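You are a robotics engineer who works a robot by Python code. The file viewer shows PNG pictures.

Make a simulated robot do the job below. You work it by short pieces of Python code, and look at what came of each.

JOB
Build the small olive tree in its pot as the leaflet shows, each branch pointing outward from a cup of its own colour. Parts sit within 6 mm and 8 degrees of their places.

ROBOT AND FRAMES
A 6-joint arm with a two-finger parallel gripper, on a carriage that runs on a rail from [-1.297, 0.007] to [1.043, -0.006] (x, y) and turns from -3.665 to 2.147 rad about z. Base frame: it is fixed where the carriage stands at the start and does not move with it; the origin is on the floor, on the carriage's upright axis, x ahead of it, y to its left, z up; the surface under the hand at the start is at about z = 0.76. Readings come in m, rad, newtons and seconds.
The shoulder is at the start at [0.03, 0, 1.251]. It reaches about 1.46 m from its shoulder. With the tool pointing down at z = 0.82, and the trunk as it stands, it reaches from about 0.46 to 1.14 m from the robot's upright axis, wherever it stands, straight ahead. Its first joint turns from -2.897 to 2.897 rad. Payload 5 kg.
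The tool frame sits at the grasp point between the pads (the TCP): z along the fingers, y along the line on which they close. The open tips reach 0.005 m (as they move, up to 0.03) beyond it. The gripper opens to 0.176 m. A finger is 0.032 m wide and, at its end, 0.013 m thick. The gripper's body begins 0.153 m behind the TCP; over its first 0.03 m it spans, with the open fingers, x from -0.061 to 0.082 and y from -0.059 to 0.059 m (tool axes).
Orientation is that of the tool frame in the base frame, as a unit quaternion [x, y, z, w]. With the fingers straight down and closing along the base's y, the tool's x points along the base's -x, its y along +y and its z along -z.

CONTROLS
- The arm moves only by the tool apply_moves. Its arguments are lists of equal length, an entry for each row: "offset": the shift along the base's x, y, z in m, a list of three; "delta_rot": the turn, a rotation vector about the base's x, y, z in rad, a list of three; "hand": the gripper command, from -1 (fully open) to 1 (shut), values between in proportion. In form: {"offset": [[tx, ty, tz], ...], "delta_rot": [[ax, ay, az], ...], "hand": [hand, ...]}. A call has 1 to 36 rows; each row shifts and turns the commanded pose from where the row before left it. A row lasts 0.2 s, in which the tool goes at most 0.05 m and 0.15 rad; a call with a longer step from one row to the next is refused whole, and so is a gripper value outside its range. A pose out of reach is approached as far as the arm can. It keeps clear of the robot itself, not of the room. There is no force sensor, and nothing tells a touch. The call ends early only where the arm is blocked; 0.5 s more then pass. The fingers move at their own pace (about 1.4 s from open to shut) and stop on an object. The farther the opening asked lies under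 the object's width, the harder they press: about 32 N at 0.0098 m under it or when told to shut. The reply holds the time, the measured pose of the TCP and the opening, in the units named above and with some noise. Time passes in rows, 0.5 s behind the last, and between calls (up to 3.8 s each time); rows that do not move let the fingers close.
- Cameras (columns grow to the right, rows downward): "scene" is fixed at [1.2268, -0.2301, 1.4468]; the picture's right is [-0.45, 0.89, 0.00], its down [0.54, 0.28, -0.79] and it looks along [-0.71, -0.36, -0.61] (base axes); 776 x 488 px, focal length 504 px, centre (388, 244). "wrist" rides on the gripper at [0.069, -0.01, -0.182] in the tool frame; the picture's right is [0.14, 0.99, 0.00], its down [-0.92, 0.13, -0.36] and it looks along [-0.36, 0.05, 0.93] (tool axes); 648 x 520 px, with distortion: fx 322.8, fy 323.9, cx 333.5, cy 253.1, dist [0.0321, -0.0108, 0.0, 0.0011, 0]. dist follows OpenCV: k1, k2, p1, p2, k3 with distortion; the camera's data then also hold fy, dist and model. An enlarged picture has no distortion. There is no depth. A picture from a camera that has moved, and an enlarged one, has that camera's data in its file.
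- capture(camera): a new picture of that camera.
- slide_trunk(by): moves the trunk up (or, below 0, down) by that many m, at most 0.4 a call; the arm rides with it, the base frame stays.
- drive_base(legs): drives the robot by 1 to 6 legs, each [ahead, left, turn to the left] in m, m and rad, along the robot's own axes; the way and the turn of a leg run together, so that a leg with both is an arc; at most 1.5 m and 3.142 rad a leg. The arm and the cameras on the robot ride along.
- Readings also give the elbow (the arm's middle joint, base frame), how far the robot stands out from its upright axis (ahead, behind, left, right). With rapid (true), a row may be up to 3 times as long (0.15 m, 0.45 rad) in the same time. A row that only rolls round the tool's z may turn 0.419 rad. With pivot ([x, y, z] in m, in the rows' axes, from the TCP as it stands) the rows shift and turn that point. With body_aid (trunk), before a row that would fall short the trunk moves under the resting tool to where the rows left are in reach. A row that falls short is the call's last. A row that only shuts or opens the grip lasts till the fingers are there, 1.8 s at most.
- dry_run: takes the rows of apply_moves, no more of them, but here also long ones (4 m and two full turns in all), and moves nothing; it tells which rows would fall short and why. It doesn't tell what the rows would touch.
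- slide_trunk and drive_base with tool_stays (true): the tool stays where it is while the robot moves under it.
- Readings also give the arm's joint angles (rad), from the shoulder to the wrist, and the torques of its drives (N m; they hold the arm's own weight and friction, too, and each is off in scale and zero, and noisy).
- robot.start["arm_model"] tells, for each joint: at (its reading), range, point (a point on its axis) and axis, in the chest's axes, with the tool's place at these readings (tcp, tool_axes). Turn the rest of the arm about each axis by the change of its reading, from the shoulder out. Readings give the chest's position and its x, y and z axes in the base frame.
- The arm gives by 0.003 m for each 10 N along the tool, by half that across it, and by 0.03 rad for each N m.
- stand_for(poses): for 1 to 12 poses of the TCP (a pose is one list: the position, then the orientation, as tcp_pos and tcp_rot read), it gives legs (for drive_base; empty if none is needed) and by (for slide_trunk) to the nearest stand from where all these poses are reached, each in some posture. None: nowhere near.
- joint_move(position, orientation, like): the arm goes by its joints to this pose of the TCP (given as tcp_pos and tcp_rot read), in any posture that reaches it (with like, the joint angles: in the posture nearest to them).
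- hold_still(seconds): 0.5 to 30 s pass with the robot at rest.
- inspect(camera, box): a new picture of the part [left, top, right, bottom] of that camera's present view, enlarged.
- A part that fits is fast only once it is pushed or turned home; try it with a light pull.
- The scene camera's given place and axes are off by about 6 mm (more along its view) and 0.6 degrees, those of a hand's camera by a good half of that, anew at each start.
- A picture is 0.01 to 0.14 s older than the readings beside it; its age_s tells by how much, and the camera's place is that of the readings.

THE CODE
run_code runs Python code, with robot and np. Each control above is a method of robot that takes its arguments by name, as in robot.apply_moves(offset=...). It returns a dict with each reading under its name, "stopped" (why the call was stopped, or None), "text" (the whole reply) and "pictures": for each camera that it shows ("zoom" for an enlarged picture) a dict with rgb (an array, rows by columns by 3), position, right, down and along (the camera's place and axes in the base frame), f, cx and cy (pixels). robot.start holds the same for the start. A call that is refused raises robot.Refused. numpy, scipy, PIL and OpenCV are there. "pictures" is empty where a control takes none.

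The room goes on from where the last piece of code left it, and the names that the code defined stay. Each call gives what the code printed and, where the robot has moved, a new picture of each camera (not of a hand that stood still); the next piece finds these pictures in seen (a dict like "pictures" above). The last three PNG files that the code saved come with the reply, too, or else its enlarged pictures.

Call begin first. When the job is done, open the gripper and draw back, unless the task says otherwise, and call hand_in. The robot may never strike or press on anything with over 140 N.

Request:
begin()

```text
The code runs in /workdir/runs/start0.
clock: 0.0
tcp_pos: [-0.0332, -0.6514, 1.0639]
tcp_rot: [0.0, 1.0, 0.0, -0.001]
finger_gap: 0.1759
joint angles: [1.667, 0.552, 0.0, 2.061, 0.0, 0.529, -1.667]
joint torques: [3.62, -44.43, -0.65, -13.68, -0.45, -0.24, -0.17]
elbow: [-0.0076, -0.3806, 1.7859]
trunk travel left (down, up): [-0.218, 0.132]
robot x, y, heading: [-0.0029, 0.0009, 0.001]
stands out: [1.274, 1.528, 0.307, 0.771]
chest position: [-0.0008, 0.0005, 1.2503]
chest axes: [[1.0, 0.0, 0.0], [0.0, 1.0, 0.0], [0.0, 0.0, 1.0]]
at 0 s; pictures: scene, wrist
```

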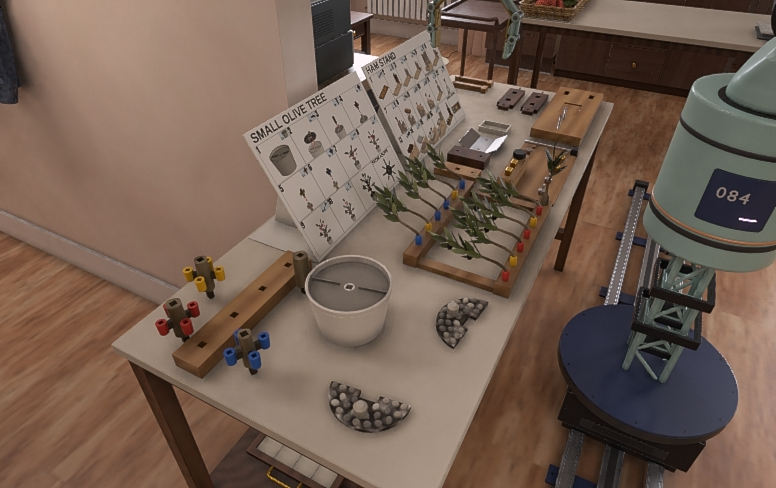

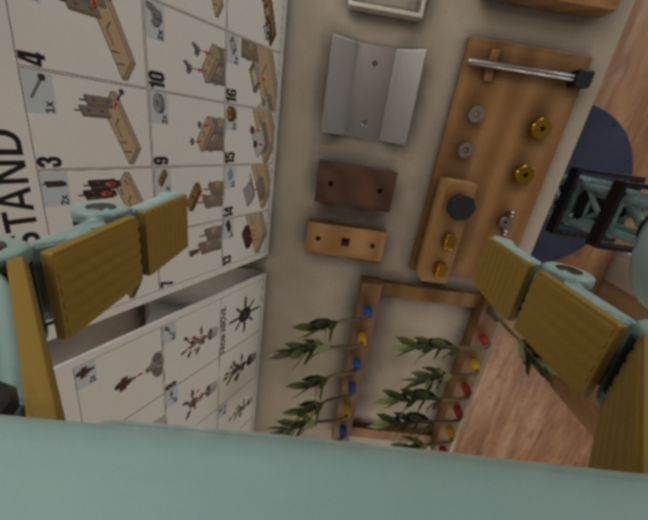

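```python
print(robot.start.keys())
print(robot.start['arm_model'])
for k,v in robot.start['pictures'].items():
    print(k,{a:b for a,b in v.items() if a!='rgb'})
r=robot.inspect(camera='scene',box=[240,80,420,260])
print(r['text'])
r=robot.inspect(camera='scene',box=[140,230,330,400])
r=robot.inspect(camera='scene',box=[370,130,580,310])
```

```text
dict_keys(['stopped', 'text', 'clock', 'tcp_pos', 'tcp_rot', 'finger_gap', 'joint angles', 'joint torques', 'elbow', 'trunk travel left (down, up)', 'robot x, y, heading', 'stands out', 'chest position', 'chest axes', 'pictures', 'arm_model'])
{'at': [1.66766, 0.55083, 0.0, 2.06176, -0.00017, 0.52901, -1.66749], 'range': [[-2.86234, 2.86234], [-1.46608, 2.05949], [0.0, 0.0], [0.03491, 2.56563], [-2.86234, 2.86234], [-2.00713, 2.00713], [-3.00197, 3.00197]], 'point': [[0.03, 0.0, -0.178], [0.03, 0.0, 0.0], [0.0201, -0.1015, 0.1661], [-0.0066, -0.3766, 0.53], [-0.0177, -0.4909, 0.4227], [-0.0333, -0.6516, 0.1466], [-0.0333, -0.6516, 0.0766]], 'axis': [[0.0, 0.0, -1.0], [0.9953, -0.0966, 0.0], [0.0, 0.0, 0.0], [0.9953, -0.0966, 0.0], [-0.0488, -0.5024, -0.8633], [0.9953, -0.0965, -0.0001], [-0.0001, 0.0, -1.0]], 'slides': [False, False, False, False, False, False, False], 'tcp': [-0.0333, -0.6516, -0.1864], 'tool_axes': [[-1.0, 0.0, 0.0001], [0.0, 1.0, 0.0], [-0.0001, 0.0, -1.0]]}
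scene {'position': array([ 1.2268, -0.2301,  1.4468]), 'right': array([-0.4532,  0.8914,  0.    ]), 'down': array([ 0.5423,  0.2757, -0.7937]), 'along': array([-0.7075, -0.3597, -0.6083]), 'f': 503.5, 'cx': 388.0, 'cy': 244.0, 'age_s': 0.033}
wrist {'position': array([-0.102 , -0.661 ,  1.2465]), 'right': array([-1.400e-01,  9.901e-01, -5.000e-04]), 'down': array([0.923 , 0.1307, 0.3618]), 'along': array([ 0.3584,  0.0503, -0.9322]), 'f': 322.8, 'cx': 333.5, 'cy': 253.1, 'fy': 323.9, 'dist': array([ 0.0321, -0.0108,  0.    ,  0.0011,  0.    ]), 'model': 'radial', 'age_s': 0.037}
2.71 times; it has an f, cx and cy of its own
at 0 s; pictures: 002_zoom.png, 003_zoom.png, 004_zoom.png
```

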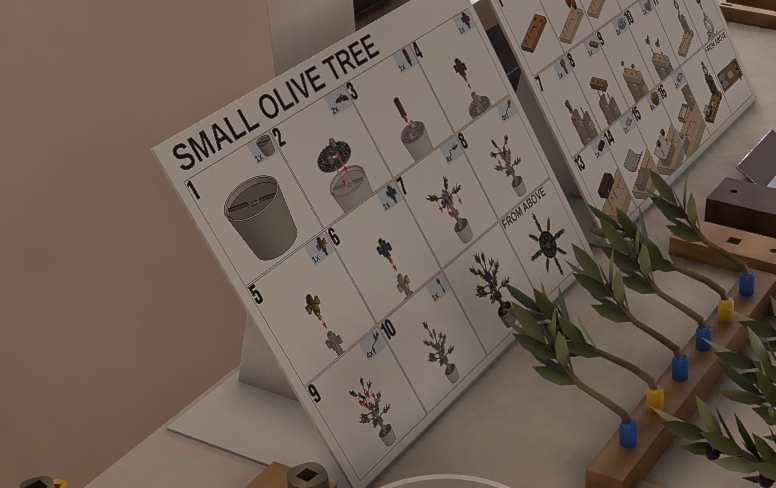

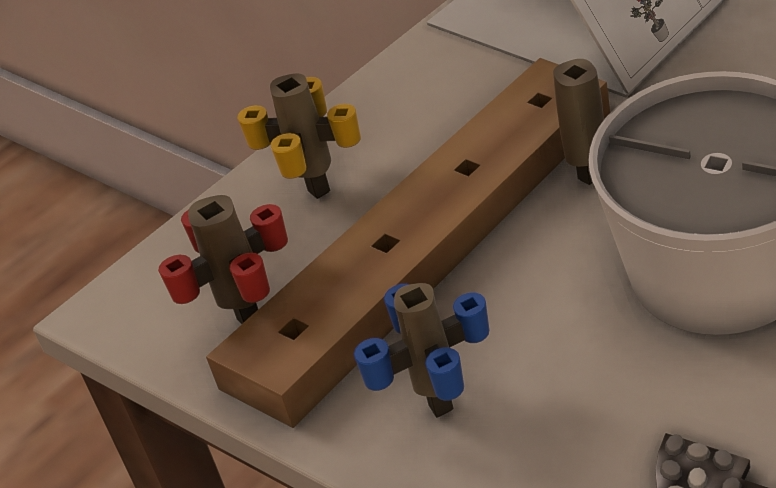

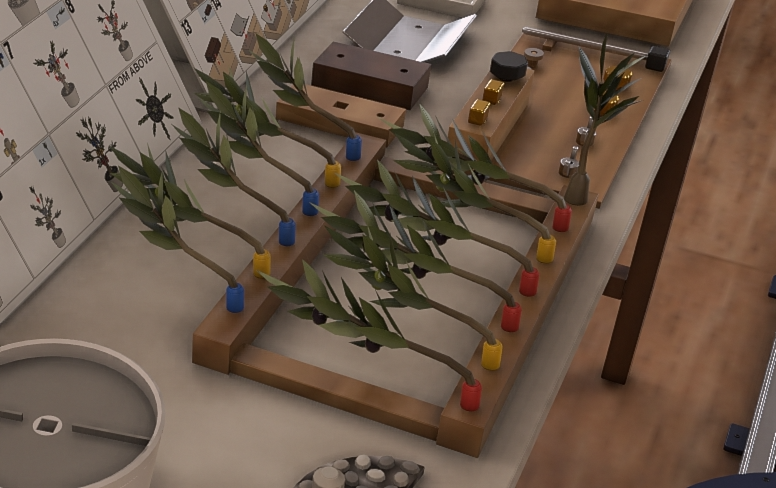

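```python
r=robot.inspect(camera='scene',box=[255,105,385,187])
r=robot.inspect(camera='scene',box=[270,150,400,232])
r=robot.inspect(camera='scene',box=[280,180,410,262])
```

```text
at 0 s; pictures: 005_zoom.png, 006_zoom.png, 007_zoom.png
```

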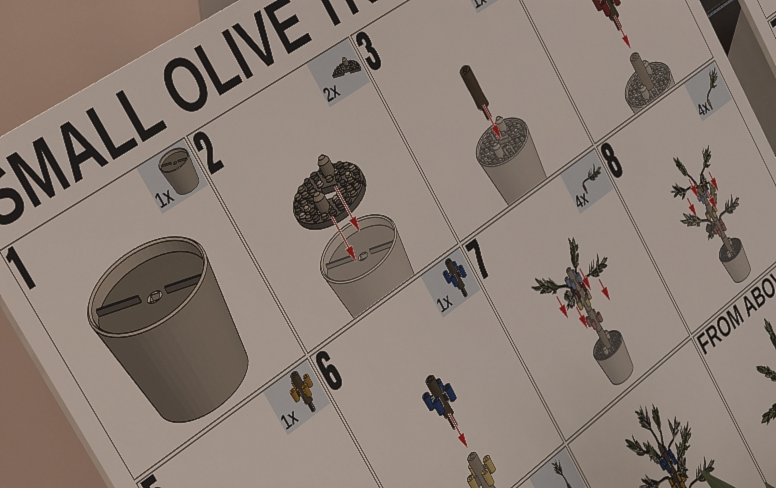

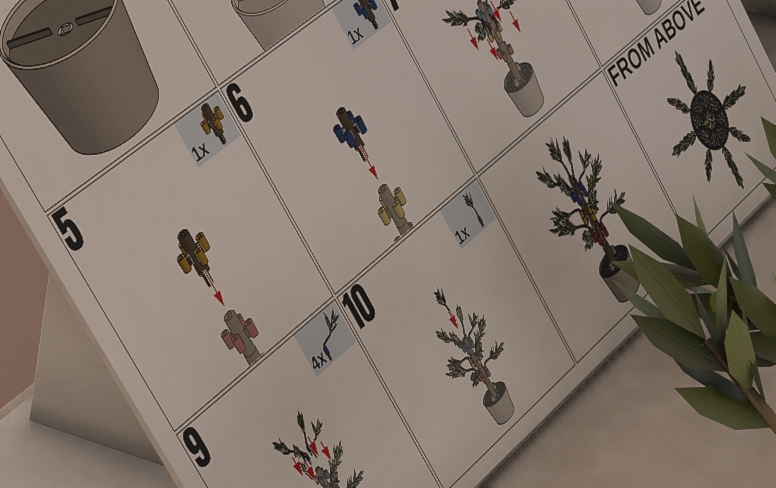

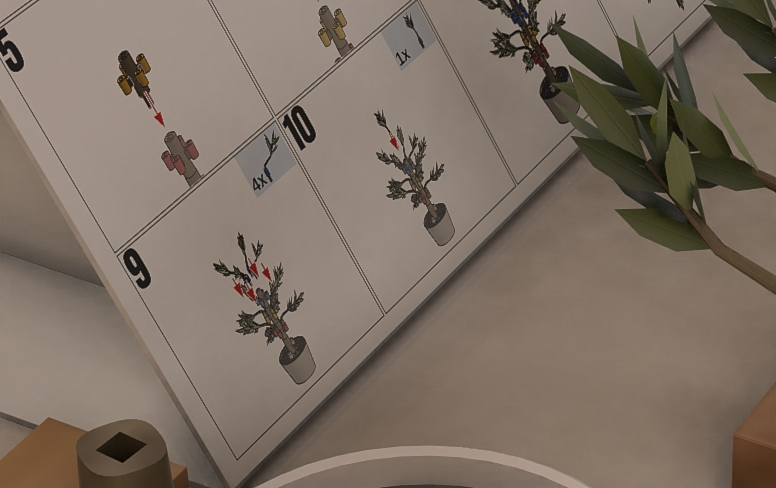

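```python
import numpy as np, cv2
from scipy.spatial.transform import Rotation as Rot
from PIL import Image
np.set_printoptions(precision=4,suppress=True,linewidth=150)
def ray(cam,u,v):
    fy=cam.get('fy',cam['f'])
    if cam.get('dist') is not None:
        K=np.array([[cam['f'],0,cam['cx']],[0,fy,cam['cy']],[0,0,1]])
        p=cv2.undistortPoints(np.array([[[u,v]]],float),K,np.array(cam['dist'],float))[0,0]
    else:
        p=[(u-cam['cx'])/cam['f'],(v-cam['cy'])/fy]
    d=np.array(cam['along'])+p[0]*np.array(cam['right'])+p[1]*np.array(cam['down'])
    return np.array(cam['position']),d/np.linalg.norm(d)
def onz(cam,u,v,z):
    o,d=ray(cam,u,v); return o+d*(z-o[2])/d[2]
def proj(cam,P):
    P=np.atleast_2d(P)-np.array(cam['position'])
    x=P@cam['right'];y=P@cam['down'];z=P@cam['along']
    x=x/z;y=y/z
    if cam.get('dist') is not None:
        k1,k2,p1,p2,k3=cam['dist'];r2=x*x+y*y;s=1+k1*r2+k2*r2*r2+k3*r2**3
        x,y=x*s+2*p1*x*y+p2*(r2+2*x*x), y*s+p1*(r2+2*y*y)+2*p2*x*y
    return np.stack([cam['f']*x+cam['cx'],cam.get('fy',cam['f'])*y+cam['cy']],1)
def tri(obs):
    A=np.zeros((3,3));b=np.zeros(3);rs=[]
    for cam,u,v in obs:
        o,d=ray(cam,u,v);M=np.eye(3)-np.outer(d,d);A+=M;b+=M@o;rs.append((o,M))
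    p=np.linalg.solve(A,b)
    return p,[float(np.linalg.norm(M@(p-o))) for o,M in rs]
S0=robot.start['pictures']['scene']
for n,(u,v,z) in dict(corner=(112,345,.76),edge1=(440,486,.76),edge2=(612,105,.76),pot=(350,325,.76),potc=(349,287,.87),g1=(370,410,.77),g2=(460,320,.77),red=(183,337,.76),yel=(211,296,.76),blue=(251,373,.76),trunk=(303,292,.76),rack1=(510,297,.76),rack2=(403,264,.76),rack3=(545,195,.76),leaf1=(322,263,.76),leaf2=(405,173,.76),bar1=(199,378,.76),bar2=(175,365,.76)).items():
    print(n,onz(S0,u,v,z))
```

```text
corner [ 0.9133 -0.9397  0.76  ]
edge1 [ 0.8843 -0.3239  0.76  ]
edge2 [-0.6417 -0.2993  0.76  ]
pot [ 0.6799 -0.5872  0.76  ]
potc [ 0.6927 -0.5758  0.87  ]
g1 [ 0.8281 -0.464   0.77  ]
g2 [ 0.585  -0.4073  0.77  ]
red [ 0.8421 -0.8412  0.76  ]
yel [ 0.7371 -0.8714  0.76  ]
blue [ 0.85   -0.6799  0.76  ]
trunk [ 0.6451 -0.716   0.76  ]
rack1 [ 0.4721 -0.344   0.76  ]
rack2 [ 0.476  -0.5759  0.76  ]
rack3 [ 0.0608 -0.3705  0.76  ]
leaf1 [ 0.5514 -0.7317  0.76  ]
leaf2 [ 0.1209 -0.7399  0.76  ]
bar1 [ 0.8974 -0.7505  0.76  ]
bar2 [ 0.8955 -0.8065  0.76  ]
at 0 s; pictures: none, as the robot has not moved
```

```python
ST={'r':robot.start,'hand':-1.0}
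def upd(r):
    if 'tcp_pos' in r: ST['r']=r
    return r
def pose():
    r=ST['r'];return np.array(r['tcp_pos']),Rot.from_quat(r['tcp_rot'])
def h_of(gap): return float(np.clip(1-2*gap/0.176,-1,1))
def rows_to(p0,R0,p1,R1,step=0.04,astep=0.12):
    dp=np.array(p1)-p0; dr=(R1*R0.inv()).as_rotvec()
    n=max(1,int(np.ceil(max(np.linalg.norm(dp)/step,np.linalg.norm(dr)/astep))))
    return [list(map(float,dp/n))]*n,[list(map(float,dr/n))]*n
def state(r=None):
    r=r or ST['r']
    print('t',r['clock'],'tcp',np.array(r['tcp_pos']),'q',np.array(r['tcp_rot']),'gap',r['finger_gap'],'J',np.array(r['joint angles']),'stop',r['stopped'])
def go(p=None,R=None,hand=None,step=0.04,astep=0.12,verbose=True,**kw):
    p0,R0=pose()
    p=p0 if p is None else np.array(p,float); R=R0 if R is None else R
    if hand is not None: ST['hand']=hand
    o,d=rows_to(p0,R0,p,R,step,astep)
    for i in range(0,len(o),36):
        r=upd(robot.apply_moves(offset=o[i:i+36],delta_rot=d[i:i+36],hand=[ST['hand']]*len(o[i:i+36]),**kw))
        if r['stopped']: print('STOPPED',r['stopped']);break
    if verbose: state()
    return r
def dry(p,R):
    p0,R0=pose();o,d=rows_to(p0,R0,p,R,0.1,0.2)
    r=robot.dry_run(offset=o,delta_rot=d,hand=[ST['hand']]*len(o));print(r['text']);return r
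RD=Rot.from_quat([0,1,0,0])
def Rz(deg): return Rot.from_euler('z',deg,degrees=True)
def Rx(deg): return Rot.from_euler('x',deg,degrees=True)
def Ry(deg): return Rot.from_euler('y',deg,degrees=True)
r=go([-0.033,-0.60,1.2])
print(r['text'])
r=upd(robot.drive_base(legs=[[0.45,0,0]]))
print(r['text'])
```

```text
t 1.3 tcp [-0.0331 -0.6008  1.201 ] q [ 0.     1.    -0.005  0.001] gap 0.1759 J [ 1.677  0.325  0.     2.079  0.     0.73  -1.679] stop None
clock: 1.3
tcp_pos: [-0.0331, -0.6008, 1.201]
tcp_rot: [0.0, 1.0, -0.005, 0.001]
finger_gap: 0.1759
joint angles: [1.677, 0.325, 0.0, 2.079, 0.0, 0.73, -1.679]
joint torques: [3.27, -38.34, 1.05, -17.39, -0.36, -0.71, -0.09]
elbow: [0.0022, -0.2528, 1.8539]
joints allow a turn about the tool's z of: [4.538, -1.222]
trunk travel left (down, up): [-0.218, 0.132]
robot x, y, heading: [-0.0029, 0.0009, 0.001]
stands out: [1.274, 1.528, 0.306, 0.72]
chest position: [0.0005, -0.0007, 1.2504]
chest axes: [[1.0, 0.0, 0.0], [0.0, 1.0, 0.0005], [0.0, -0.0005, 1.0]]
clock: 4.3
tcp_pos: [0.4056, -0.6019, 1.2007]
tcp_rot: [0.001, 1.0, 0.0, 0.0]
finger_gap: 0.1759
joint angles: [1.677, 0.33, 0.0, 2.072, -0.002, 0.74, -1.677]
joint torques: [3.08, -36.06, 0.32, -17.83, -0.53, -0.41, -0.04]
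elbow: [0.4433, -0.2549, 1.8489]
trunk travel left (down, up): [-0.218, 0.132]
robot x, y, heading: [0.4403, 0.0012, -0.002]
stands out: [0.832, 1.969, 0.307, 0.72]
chest position: [0.4411, -0.0017, 1.2505]
chest axes: [[1.0, -0.0029, -0.0001], [0.0029, 1.0, 0.0], [0.0001, 0.0, 1.0]]
at 4 s; pictures: scene, wrist
```

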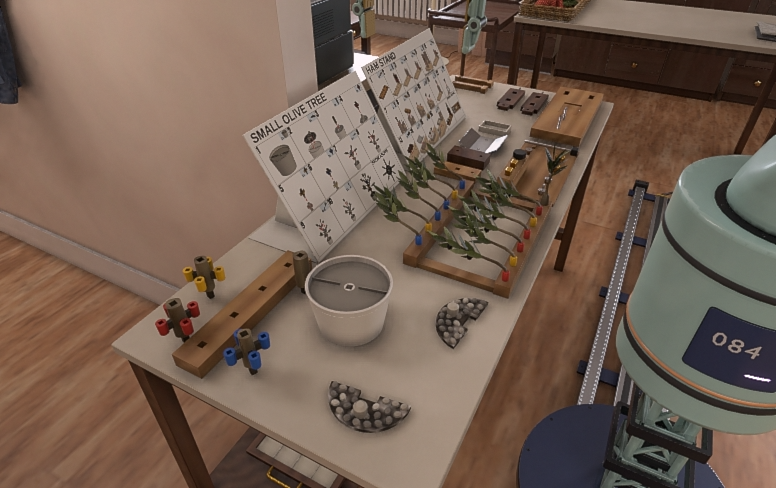

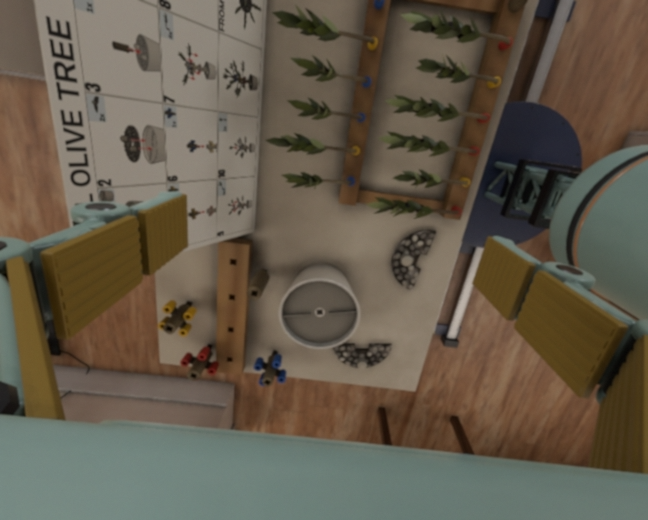

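```python
R1=Rx(-25)*Rz(-90)*RD
print(R1.as_matrix())
go([0.36,-0.66,1.13],R1)
r=robot.capture(camera='wrist')
```

```text
[[-0.      1.      0.    ]
 [ 0.9063  0.     -0.4226]
 [-0.4226 -0.     -0.9063]]
t 7.6 tcp [ 0.3577 -0.6606  1.1281] q [ 0.691  0.691 -0.152  0.152] gap 0.1759 J [ 1.782  0.387  0.     2.307  1.306  0.093 -1.501] stop None
at 8 s; pictures: scene, wrist
```

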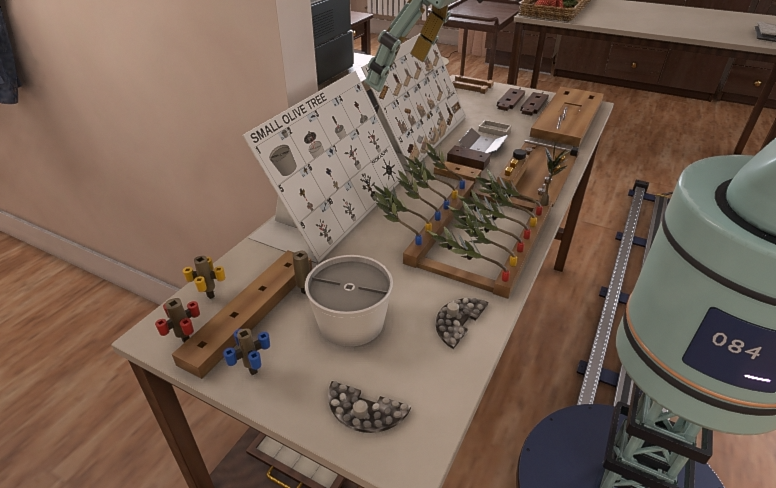

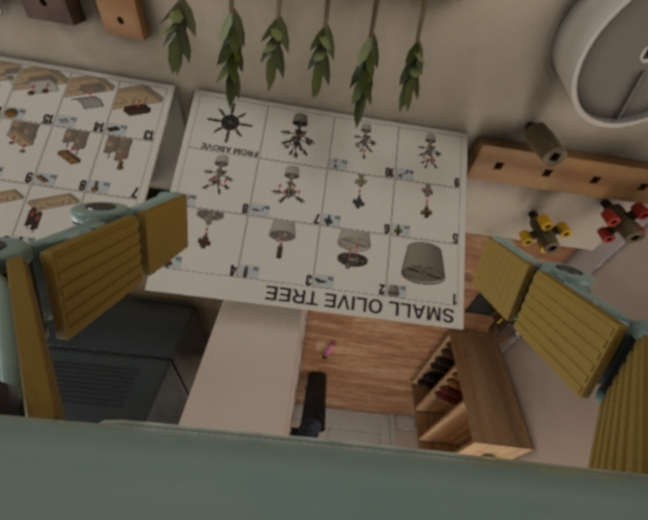

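```python
def zoom(box,camera='wrist',name=None,rot=0,gain=1.0):
    r=robot.inspect(camera=camera,box=[int(round(b)) for b in box]);z=r['pictures']['zoom']
    if name:
        im=np.rot90(z['rgb'],rot)
        Image.fromarray(np.clip(im.astype(float)*gain,0,255).astype(np.uint8)).save(name)
    return z
zoom([185,85,330,200],name='a.png',rot=2,gain=1.4)
zoom([320,105,470,225],name='b.png',rot=2,gain=1.4)
zoom([310,200,470,320],name='c.png',rot=2,gain=1.4)
```

```text
at 8 s; pictures: a.png, b.png, c.png
```

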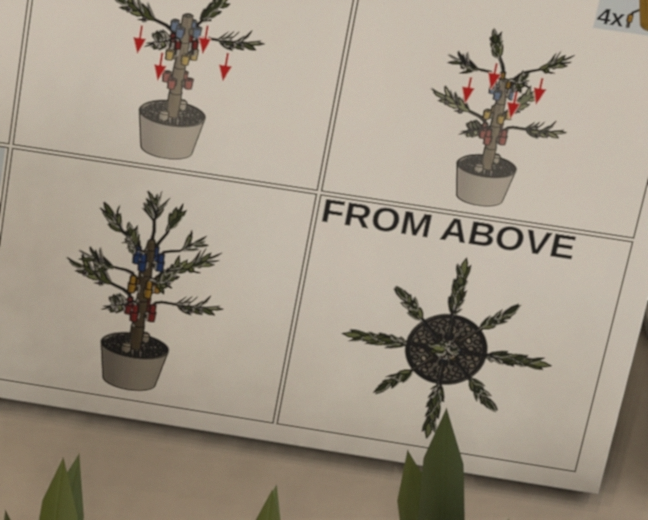

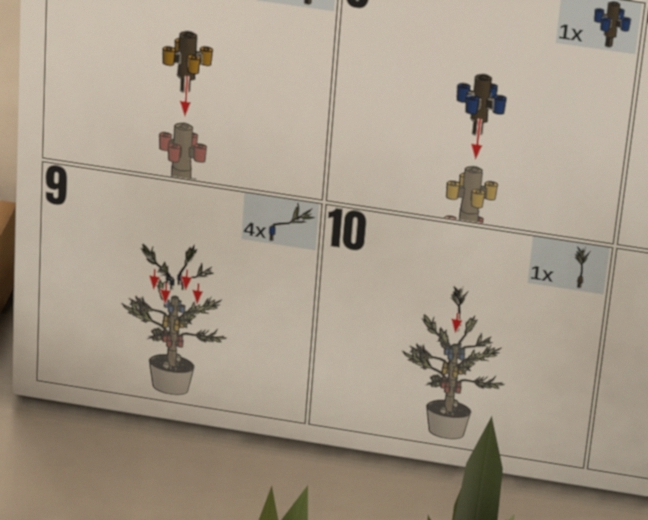

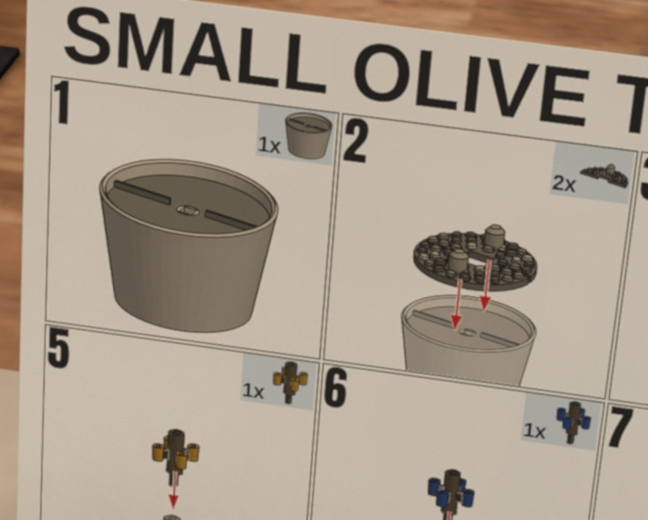

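```python
zoom([175,150,325,270],name='a.png',rot=2,gain=1.4)
zoom([200,95,270,150],name='b.png',rot=2,gain=1.4)
zoom([262,105,332,161],name='c.png',rot=2,gain=1.4)
```

```text
at 8 s; pictures: a.png, b.png, c.png
```

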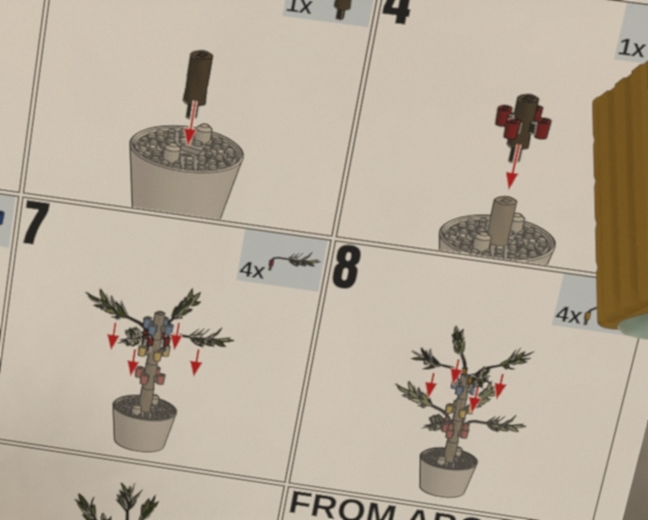

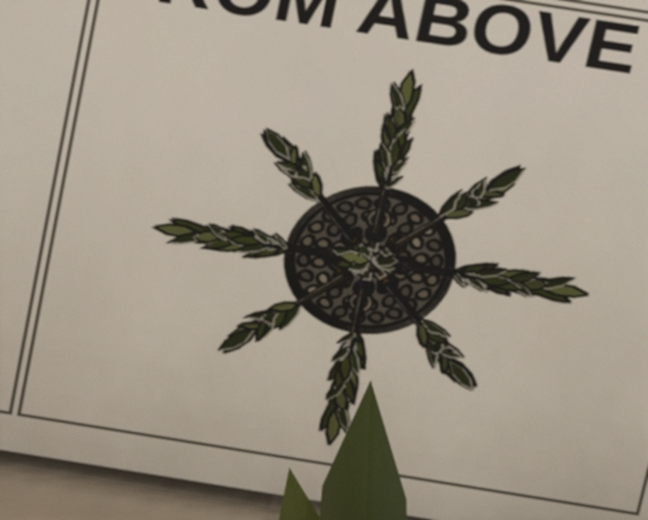

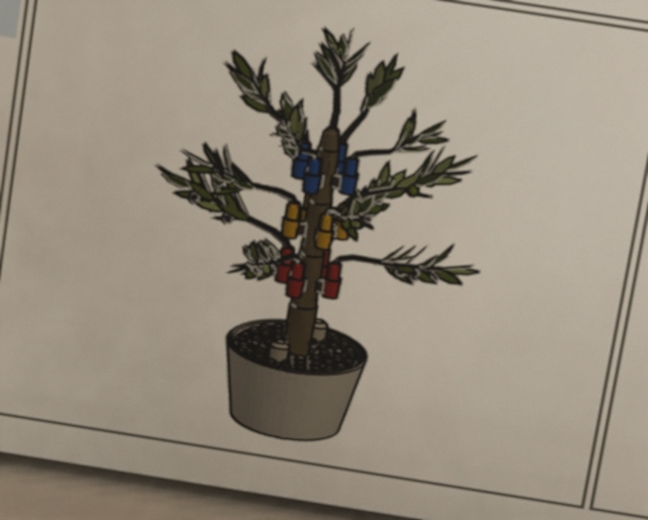

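```python
go([0.40,-0.60,1.16],Rz(-90)*RD)
go([0.70,-0.64,1.03],Rz(-90)*RD)
V={}
V['a']=robot.capture(camera='wrist')['pictures']['wrist']
```

```text
t 8.2 tcp [ 0.3596 -0.6591  1.1295] q [ 0.691  0.691 -0.147  0.151] gap 0.1759 J [ 1.782  0.384  0.     2.304  1.171  0.099 -1.367] stop None
t 10.9 tcp [ 0.6991 -0.6392  1.0322] q [ 0.709  0.706 -0.005 -0.003] gap 0.1759 J [ 1.218  0.616  0.     2.026 -0.024  0.503  0.372] stop None
at 11 s; pictures: scene, wrist
```

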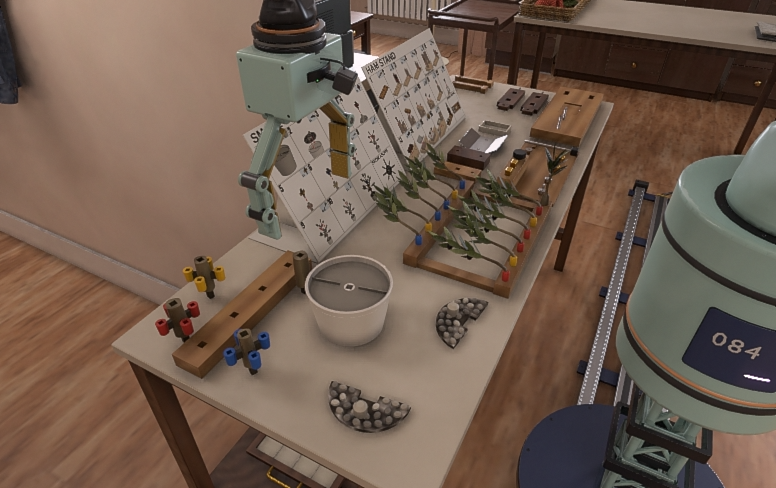

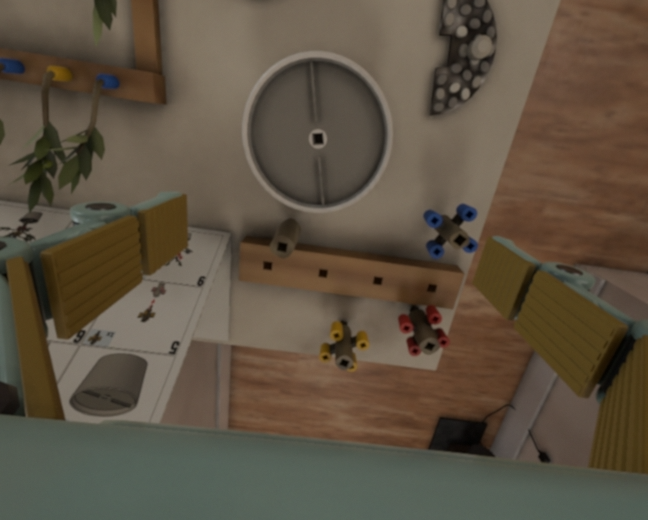

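```python
class Short(Exception): pass
def go(p=None,R=None,hand=None,step=0.04,astep=0.12,verbose=True,tol=0.006,**kw):
    p0,R0=pose()
    p=p0 if p is None else np.array(p,float); R=R0 if R is None else R
    if hand is not None: ST['hand']=hand
    o,d=rows_to(p0,R0,p,R,step,astep)
    for i in range(0,len(o),36):
        r=upd(robot.apply_moves(offset=o[i:i+36],delta_rot=d[i:i+36],hand=[ST['hand']]*len(o[i:i+36]),**kw))
        if r['stopped']: break
    p1,R1=pose()
    if verbose: state()
    if r['stopped'] or np.linalg.norm(p1-p)>tol or (R1*R.inv()).magnitude()>0.05:
        print(r['text']); raise Short()
    return r
for i in range(6):
    r=robot.capture(camera='wrist');c=r['pictures']['wrist']
    print(r.get('tcp_pos'),r.get('tcp_rot'),c['position'],c['along'],c['right'])
print(r['text'])
for i in range(6):
    r=upd(robot.hold_still(seconds=0.5));print(r['tcp_pos'],r['tcp_rot'],r['joint angles'],r['joint torques'],r['chest position'],r['robot x, y, heading'])
zoom([240,45,400,215],name='a.png',gain=1.4)
zoom([400,180,500,270],name='b.png',gain=1.4)
zoom([310,290,460,385],name='c.png',gain=1.4)
```

```text
None None [ 0.691  -0.5702  1.2128] [ 0.0391 -0.3622 -0.9313] [ 0.9906  0.1362 -0.0113]
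None None [ 0.691  -0.5702  1.2128] [ 0.0391 -0.3622 -0.9313] [ 0.9906  0.1362 -0.0113]
None None [ 0.691  -0.5702  1.2128] [ 0.0391 -0.3622 -0.9313] [ 0.9906  0.1362 -0.0113]
None None [ 0.691  -0.5702  1.2128] [ 0.0391 -0.3622 -0.9313] [ 0.9906  0.1362 -0.0113]
None None [ 0.691  -0.5702  1.2128] [ 0.0391 -0.3622 -0.9313] [ 0.9906  0.1362 -0.0113]
None None [ 0.691  -0.5702  1.2128] [ 0.0391 -0.3622 -0.9313] [ 0.9906  0.1362 -0.0113]
taken
[0.6989, -0.6388, 1.0327] [0.708, 0.706, -0.002, -0.003] [1.223, 0.614, 0.0, 2.025, -0.009, 0.504, 0.356] [4.61, -47.99, 0.35, -14.48, -0.3, -0.44, 0.07] [0.4414, -0.0016, 1.2505] [0.4407, 0.0012, -0.002]
[0.699, -0.6389, 1.0326] [0.708, 0.706, -0.002, -0.003] [1.223, 0.616, 0.0, 2.025, -0.009, 0.504, 0.356] [3.61, -47.52, 1.24, -13.79, -0.19, -0.45, -0.27] [0.4414, -0.0016, 1.2505] [0.4407, 0.0012, -0.002]
[0.699, -0.6389, 1.0326] [0.708, 0.706, -0.002, -0.003] [1.223, 0.616, 0.0, 2.025, -0.009, 0.504, 0.356] [1.98, -48.28, 1.21, -14.57, -0.26, -0.37, -0.31] [0.4414, -0.0017, 1.2505] [0.4407, 0.0012, -0.002]
[0.699, -0.6389, 1.0326] [0.708, 0.706, -0.002, -0.003] [1.223, 0.616, 0.0, 2.025, -0.009, 0.504, 0.356] [5.58, -46.53, -0.3, -13.32, -0.3, -0.19, -0.34] [0.4414, -0.0017, 1.2505] [0.4407, 0.0012, -0.002]
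[0.699, -0.6389, 1.0326] [0.708, 0.706, -0.002, -0.003] [1.223, 0.616, 0.0, 2.025, -0.009, 0.504, 0.356] [3.87, -47.93, -0.48, -14.96, -0.48, -0.36, -0.1] [0.4414, -0.0017, 1.2505] [0.4407, 0.0012, -0.002]
[0.699, -0.6389, 1.0326] [0.708, 0.706, -0.002, -0.003] [1.223, 0.616, 0.0, 2.025, -0.009, 0.504, 0.356] [4.3, -44.76, 1.25, -14.6, -0.48, -0.47, -0.36] [0.4414, -0.0017, 1.2505] [0.4407, 0.0012, -0.002]
at 14 s; pictures: scene, wrist, a.png, b.png, c.png
```

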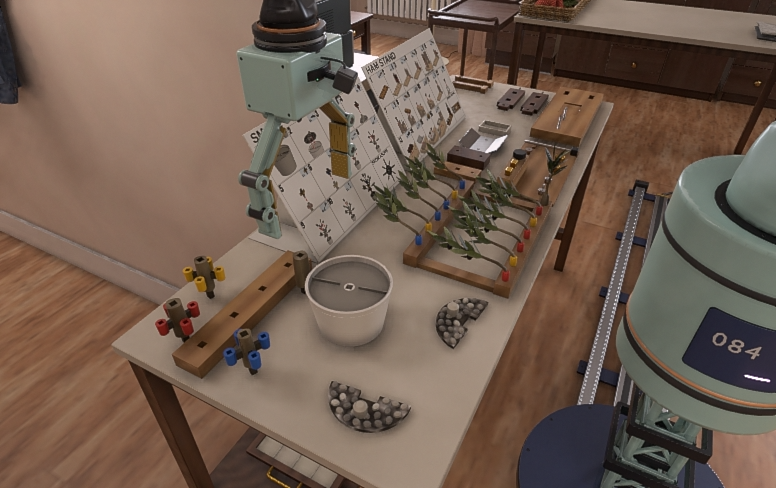

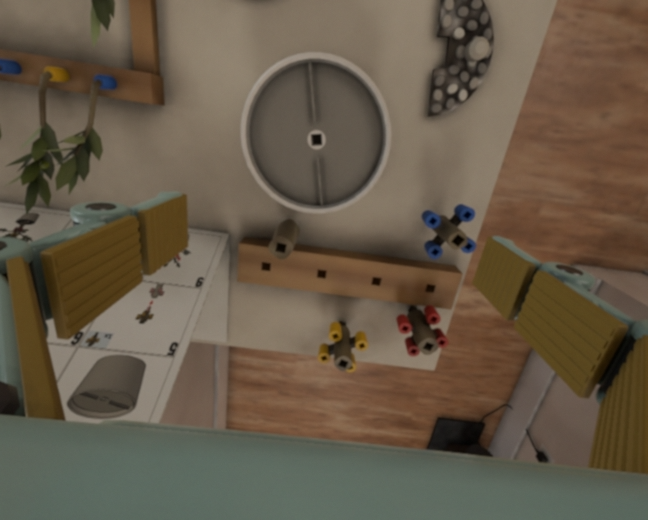

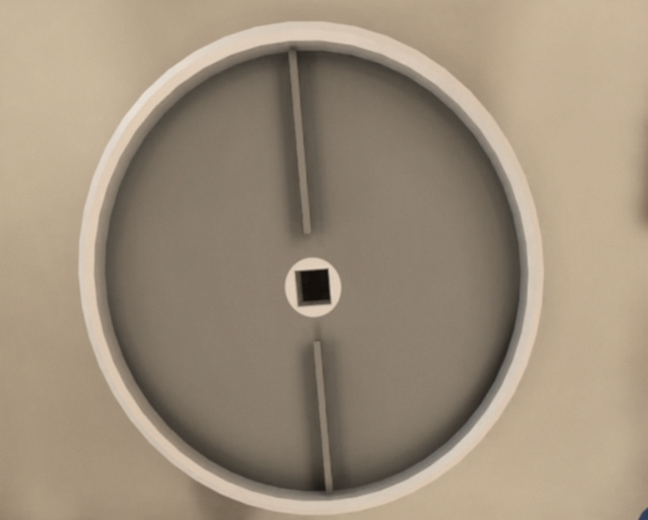

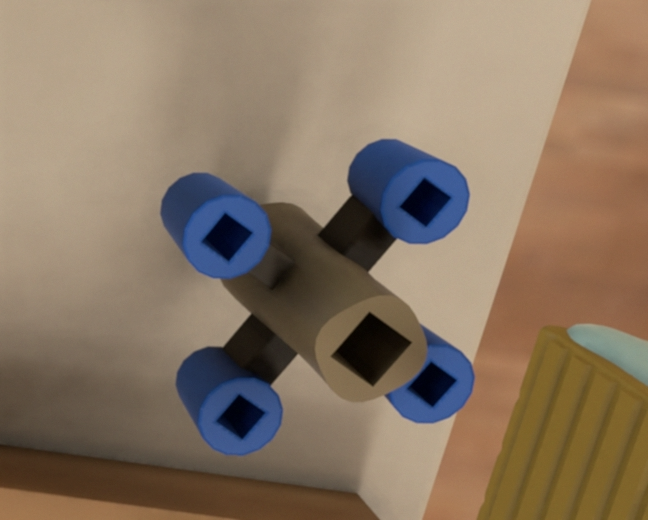

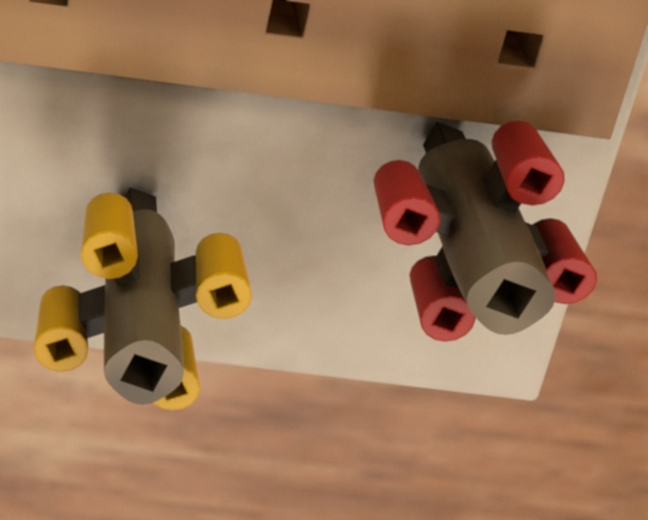

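```python
import time
CAL={'x':np.zeros(6)}
def corr(cam,x=None):
    x=CAL['x'] if x is None else x
    M=np.array([cam['right'],cam['down'],cam['along']],float).T
    U,_,Vt=np.linalg.svd(M);M=U@Vt
    c=dict(cam);c['position']=np.array(cam['position'])+M@x[:3]
    M2=M@Rot.from_rotvec(x[3:]).as_matrix()
    c['right'],c['down'],c['along']=M2[:,0],M2[:,1],M2[:,2]
    return c
def wcam():
    return robot.capture(camera='wrist')['pictures']['wrist']
def snap(P,w=None,size=108,camera='wrist'):
    w=w or (wcam() if camera=='wrist' else S0)
    u,v=proj(corr(w) if camera=='wrist' else w,P)[0]
    W,H=(648,520) if camera=='wrist' else (776,488)
    hw=size/2;hh=size/2*H/W
    if not(0<u<W and 0<v<H): return None
    u=np.clip(u,hw,W-hw);v=np.clip(v,hh,H-hh)
    return zoom([u-hw,v-hh,u+hw,v+hh],camera=camera)
def settle(s=0.5): return upd(robot.hold_still(seconds=s))
w=wcam()
FE=dict(pot=tri([(w,316.5,139),(S0,349,287)]),h1=tri([(w,266,267),(S0,272,254.5)]),h4=tri([(w,430,288),(S0,211,310)]))
print(FE)
t=time.time();z=snap(FE['pot'][0],w);print(time.time()-t,{a:b for a,b in z.items() if a!='rgb'},z['rgb'].shape)
```

```text
{'pot': (array([ 0.6729, -0.5857,  0.8501]), [0.002380744321671872, 0.0023807443216718378]), 'h1': (array([ 0.6297, -0.771 ,  0.8197]), [0.018515054429759523, 0.018515054429759488]), 'h4': (array([ 0.8339, -0.7436,  0.86  ]), [0.008944573512839785, 0.008944573512839948])}
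0.6525444984436035 {'position': array([ 0.6899, -0.5696,  1.2137]), 'right': array([ 0.9908,  0.1356, -0.0052]), 'down': array([ 0.1283, -0.9238,  0.3608]), 'along': array([ 0.044 , -0.3582, -0.9326]), 'f': 1941.6, 'cx': 422.9, 'cy': 925.3, 'age_s': 0.031} (520, 648, 3)
at 14 s; pictures: 041_zoom.png
```

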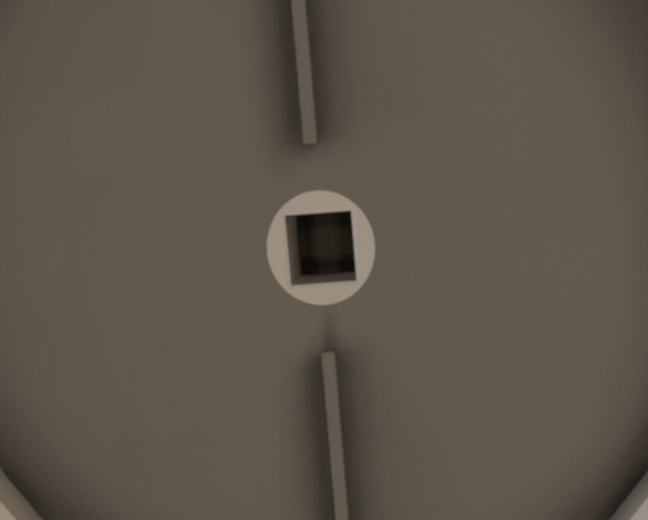

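```python
from scipy import ndimage as ndi
from scipy.optimize import least_squares
def refine_quad(g,q,rng=3.0):
    c=q.mean(0);L=[]
    for i in range(4):
        a,b=q[i],q[(i+1)%4];t=(b-a)/np.linalg.norm(b-a);n=np.array([t[1],-t[0]])
        if n@((a+b)/2-c)<0:n=-n
        pts=[]
        ss=np.arange(-rng,rng+.01,0.25)
        for f in np.linspace(.2,.8,13):
            p=a+(b-a)*f;P=p+ss[:,None]*n
            v=ndi.map_coordinates(g,[P[:,1],P[:,0]],order=3,prefilter=False);d=np.gradient(v)
            d=np.clip(d-0.5*d.max(),0,None)
            if d.sum()>0: pts.append(p+n*(d@ss)/d.sum())
        pts=np.array(pts)
        if len(pts)<5: return None
        m=pts.mean(0);_,_,Vt=np.linalg.svd(pts-m);L.append((m,Vt[0]))
    out=[]
    for i in range(4):
        (m1,d1),(m2,d2)=L[i-1],L[i]
        s=np.linalg.solve(np.array([d1,-d2]).T,m2-m1);out.append(m1+s[0]*d1)
    return np.array(out)
def find_quad(z,uv,side_px,search=None):
    g=ndi.gaussian_filter(z['rgb'].astype(float).max(2),0.8)
    search=search or side_px*0.7
    H,W=g.shape;yy,xx=np.mgrid[:H,:W]
    best=None
    m=(xx-uv[0])**2+(yy-uv[1])**2<(search+side_px)**2
    lo,hi=np.percentile(g[m],[0.5,99])
    cands=[]
    for th in np.linspace(lo+.1*(hi-lo),hi,24):
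        lab,n=ndi.label((g<th))
        for k in np.unique(lab[(xx-uv[0])**2+(yy-uv[1])**2<search**2]):
            if k==0: continue
            b=(lab==k);A=b.sum()
            if not(0.3*side_px**2<A<1.6*side_px**2): continue
            cs,_=cv2.findContours(b.astype(np.uint8),cv2.RETR_EXTERNAL,cv2.CHAIN_APPROX_NONE)
            hull=cv2.convexHull(max(cs,key=len))
            ap=cv2.approxPolyDP(hull,0.04*cv2.arcLength(hull,True),True)
            if len(ap)!=4: continue
            q=ap[:,0].astype(float);Aq=cv2.contourArea(ap)
            if not(0.75<Aq/A<1.1): continue
            cands.append((A,q))
    if not cands: return None
    A,q=max(cands,key=lambda a:a[0])
    try:
        q=refine_quad(g,q,4)
        if q is None: return None
        q=refine_quad(g,q,2.5)
    except Exception as e: return None
    return q
def qcenter(q):
    s=np.linalg.solve(np.array([q[2]-q[0],q[1]-q[3]]).T,q[1]-q[0]);return q[0]+s[0]*(q[2]-q[0])
def sq_on_z(cam,q,zh):
    P=np.array([onz(cam,u,v,zh) for u,v in q]);c=P.mean(0)
    a=np.arctan2(P[:,1]-c[1],P[:,0]-c[0])-np.pi/4
    yaw=np.degrees(np.angle(np.exp(4j*a).mean())/4)
    return c,yaw,np.linalg.norm(P-c,axis=1).mean()*2**.5
def tile(ims,name,cols=3,gain=1.4,scale=1):
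    h=max(i.shape[0] for i in ims);w_=max(i.shape[1] for i in ims)
    rows=(len(ims)+cols-1)//cols;cols=min(cols,len(ims))
    T=np.zeros((rows*h,cols*w_,3),np.uint8)
    for k,i in enumerate(ims):
        T[k//cols*h:k//cols*h+i.shape[0],k%cols*w_:k%cols*w_+i.shape[1]]=np.clip(i*float(gain),0,255)
    if scale!=1:T=cv2.resize(T,None,fx=scale,fy=scale,interpolation=cv2.INTER_AREA if scale<1 else cv2.INTER_CUBIC)
    Image.fromarray(T).save(name)
def drawq(z,q,uv=None,half=90,col=(0,255,0)):
    im=z['rgb'].copy()
    if q is not None:
        cv2.polylines(im,[np.round(q*16).astype(np.int32)],True,col,1,cv2.LINE_AA,4);uv=q.mean(0)
    x=int(np.clip(uv[0]-half,0,im.shape[1]-2*half));y=int(np.clip(uv[1]-half,0,im.shape[0]-2*half))
    return im[y:y+2*half,x:x+2*half]
F={'pot':onz(w,316.5,139,.85),'h1':onz(w,266,267,.79),'h2':onz(w,321.5,274,.79),'h3':onz(w,376,281,.79),'h4':onz(w,430,288,.79),
   'blue':onz(w,456.5,234,.845),'red':onz(w,428,346,.845),'yel':onz(w,343,364,.845),'trunk':onz(w,281,247,.845)}
def observe(names,w=None,side=0.0125):
    w=w or wcam();out={};ims=[]
    for n in names:
        z=snap(F[n],w)
        if z is None: continue
        cz=corr(z);uv=proj(cz,F[n])[0]
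        sp=side*z['f']/((F[n]-cz['position'])@cz['along'])
        q=find_quad(z,uv,sp)
        ims.append(drawq(z,q,uv))
        if q is not None: out[n]=(z,q)
    return out,ims
o,ims=observe(F.keys(),w)
for n,(z,q) in o.items(): print(n,F[n],sq_on_z(z,q,F[n][2]))
tile(ims,'a.png',cols=5)
OBS=[o]
```

```text
pot [ 0.6716 -0.5837  0.85  ] (array([ 0.6717, -0.5844,  0.85  ]), np.float64(11.752581861118603), np.float64(0.011578871467062709))
h1 [ 0.617  -0.7667  0.79  ] (array([ 0.617, -0.766,  0.79 ]), np.float64(-0.31023831633057003), np.float64(0.012763952923372051))
h2 [ 0.6971 -0.7667  0.79  ] (array([ 0.6973, -0.7666,  0.79  ]), np.float64(-0.7263736620753718), np.float64(0.012707701924904198))
h3 [ 0.7769 -0.7668  0.79  ] (array([ 0.7774, -0.767 ,  0.79  ]), np.float64(-0.5904065217414587), np.float64(0.012774695780726628))
h4 [ 0.8568 -0.7669  0.79  ] (array([ 0.8574, -0.7675,  0.79  ]), np.float64(-0.4568986323021529), np.float64(0.0127161645626797))
blue [ 0.8488 -0.6671  0.845 ] (array([ 0.843 , -0.6507,  0.845 ]), np.float64(-22.60840465403251), np.float64(0.013142173427750134))
red [ 0.8535 -0.8279  0.845 ] (array([ 0.8541, -0.8287,  0.845 ]), np.float64(-15.571439229730661), np.float64(0.011692144847580535))
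yel [ 0.743  -0.8744  0.845 ] (array([ 0.7428, -0.8749,  0.845 ]), np.float64(-1.8793825535693214), np.float64(0.01354898838556408))
trunk [ 0.643  -0.7121  0.845 ] (array([ 0.6427, -0.7132,  0.845 ]), np.float64(-6.404357992721294), np.float64(0.011818487205729273))
at 14 s; pictures: a.png
```

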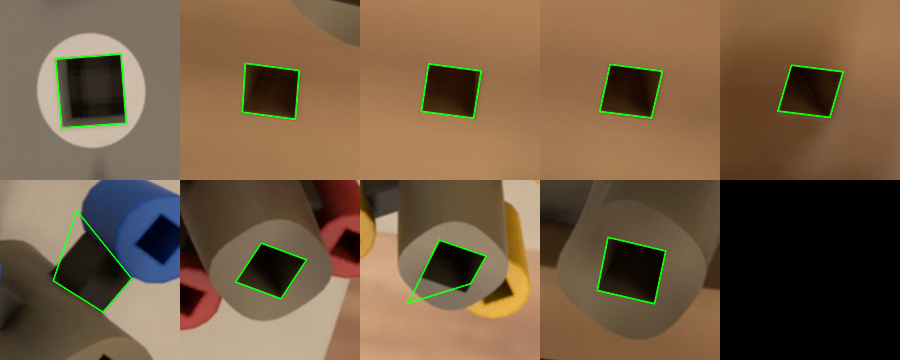

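```python
def qscore(g,q):
    c=q.mean(0);sc=[]
    for i in range(4):
        a,b=q[i],q[(i+1)%4];t=(b-a)/np.linalg.norm(b-a);n=np.array([t[1],-t[0]])
        if n@((a+b)/2-c)<0:n=-n
        P=a+(b-a)*np.linspace(.1,.9,15)[:,None]
        o=ndi.map_coordinates(g,(P+2.5*n).T[::-1],order=1);i_=ndi.map_coordinates(g,(P-2.5*n).T[::-1],order=1)
        sc.append(np.percentile((o-i_)/(o+5),15))
    return min(sc)
def find_quad(z,uv,side_px,search=None):
    g=ndi.gaussian_filter(z['rgb'].astype(float).max(2),0.8)
    search=search or side_px*0.7
    H,W=g.shape;yy,xx=np.mgrid[:H,:W]
    m=(xx-uv[0])**2+(yy-uv[1])**2<(search+side_px)**2
    if m.sum()==0: return None
    lo,hi=np.percentile(g[m],[0.5,99]);cands=[];near=(xx-uv[0])**2+(yy-uv[1])**2<search**2
    for th in np.linspace(lo+.08*(hi-lo),hi,26):
        lab,n=ndi.label((g<th))
        for k in np.unique(lab[near]):
            if k==0: continue
            b=(lab==k);A=b.sum()
            if not(0.3*side_px**2<A<1.6*side_px**2): continue
            cs,_=cv2.findContours(b.astype(np.uint8),cv2.RETR_EXTERNAL,cv2.CHAIN_APPROX_NONE)
            hull=cv2.convexHull(max(cs,key=len))
            ap=cv2.approxPolyDP(hull,0.04*cv2.arcLength(hull,True),True)
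            if len(ap)!=4: continue
            q=ap[:,0].astype(float)
            try:
                q=refine_quad(g,q,4);q=refine_quad(g,q,2.5)
                s=qscore(g,q)
                dev=np.linalg.norm(q[0]+q[2]-q[1]-q[3])/side_px
                if s>0.05 and dev<0.12: cands.append((cv2.contourArea(q.astype(np.float32)),s,q))
            except Exception: pass
    if not cands: return None
    Am=max(c[0] for c in cands)
    return max([c for c in cands if c[0]>0.93*Am],key=lambda c:c[1])[2]
F['blue']=onz(w,458.4,240,.845)
o,ims=observe(F.keys(),w);OBS=[o];allims=ims
for p,R in [([0.80,-0.74,1.03],Rz(-90)*RD),([0.78,-0.70,1.03],Rz(-160)*RD),([0.76,-0.66,1.05],Rz(-20)*RD)]:
    go(p,R);settle()
    o,ims=observe(F.keys());OBS.append(o);allims+=ims+[ims[0]*0]*(9-len(ims));print(list(o))
tile(allims,'a.png',cols=9,scale=0.8)
```

```text
t 15.3 tcp [ 0.8022 -0.7419  1.0261] q [ 0.705  0.709  0.    -0.006] gap 0.1759 J [ 1.147  0.757  0.     1.689 -0.005  0.709  0.419] stop None
['h1', 'h2', 'h3', 'h4', 'blue', 'red', 'yel', 'trunk']
t 18.4 tcp [ 0.7804 -0.6993  1.0316] q [0.985 0.17  0.    0.001] gap 0.1759 J [ 1.152  0.696  0.     1.824 -0.002  0.62   1.648] stop None
['pot', 'h1', 'h2', 'h3', 'h4', 'blue', 'red', 'yel', 'trunk']
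t 23.8 tcp [ 0.7589 -0.6586  1.0495] q [ 0.172  0.985 -0.002  0.   ] gap 0.1759 J [ 1.155  0.628  0.     1.927 -0.002  0.581 -0.812] stop None
['pot', 'h1', 'h2', 'h3', 'h4', 'blue', 'red', 'trunk']
at 24 s; pictures: scene, wrist, a.png
```

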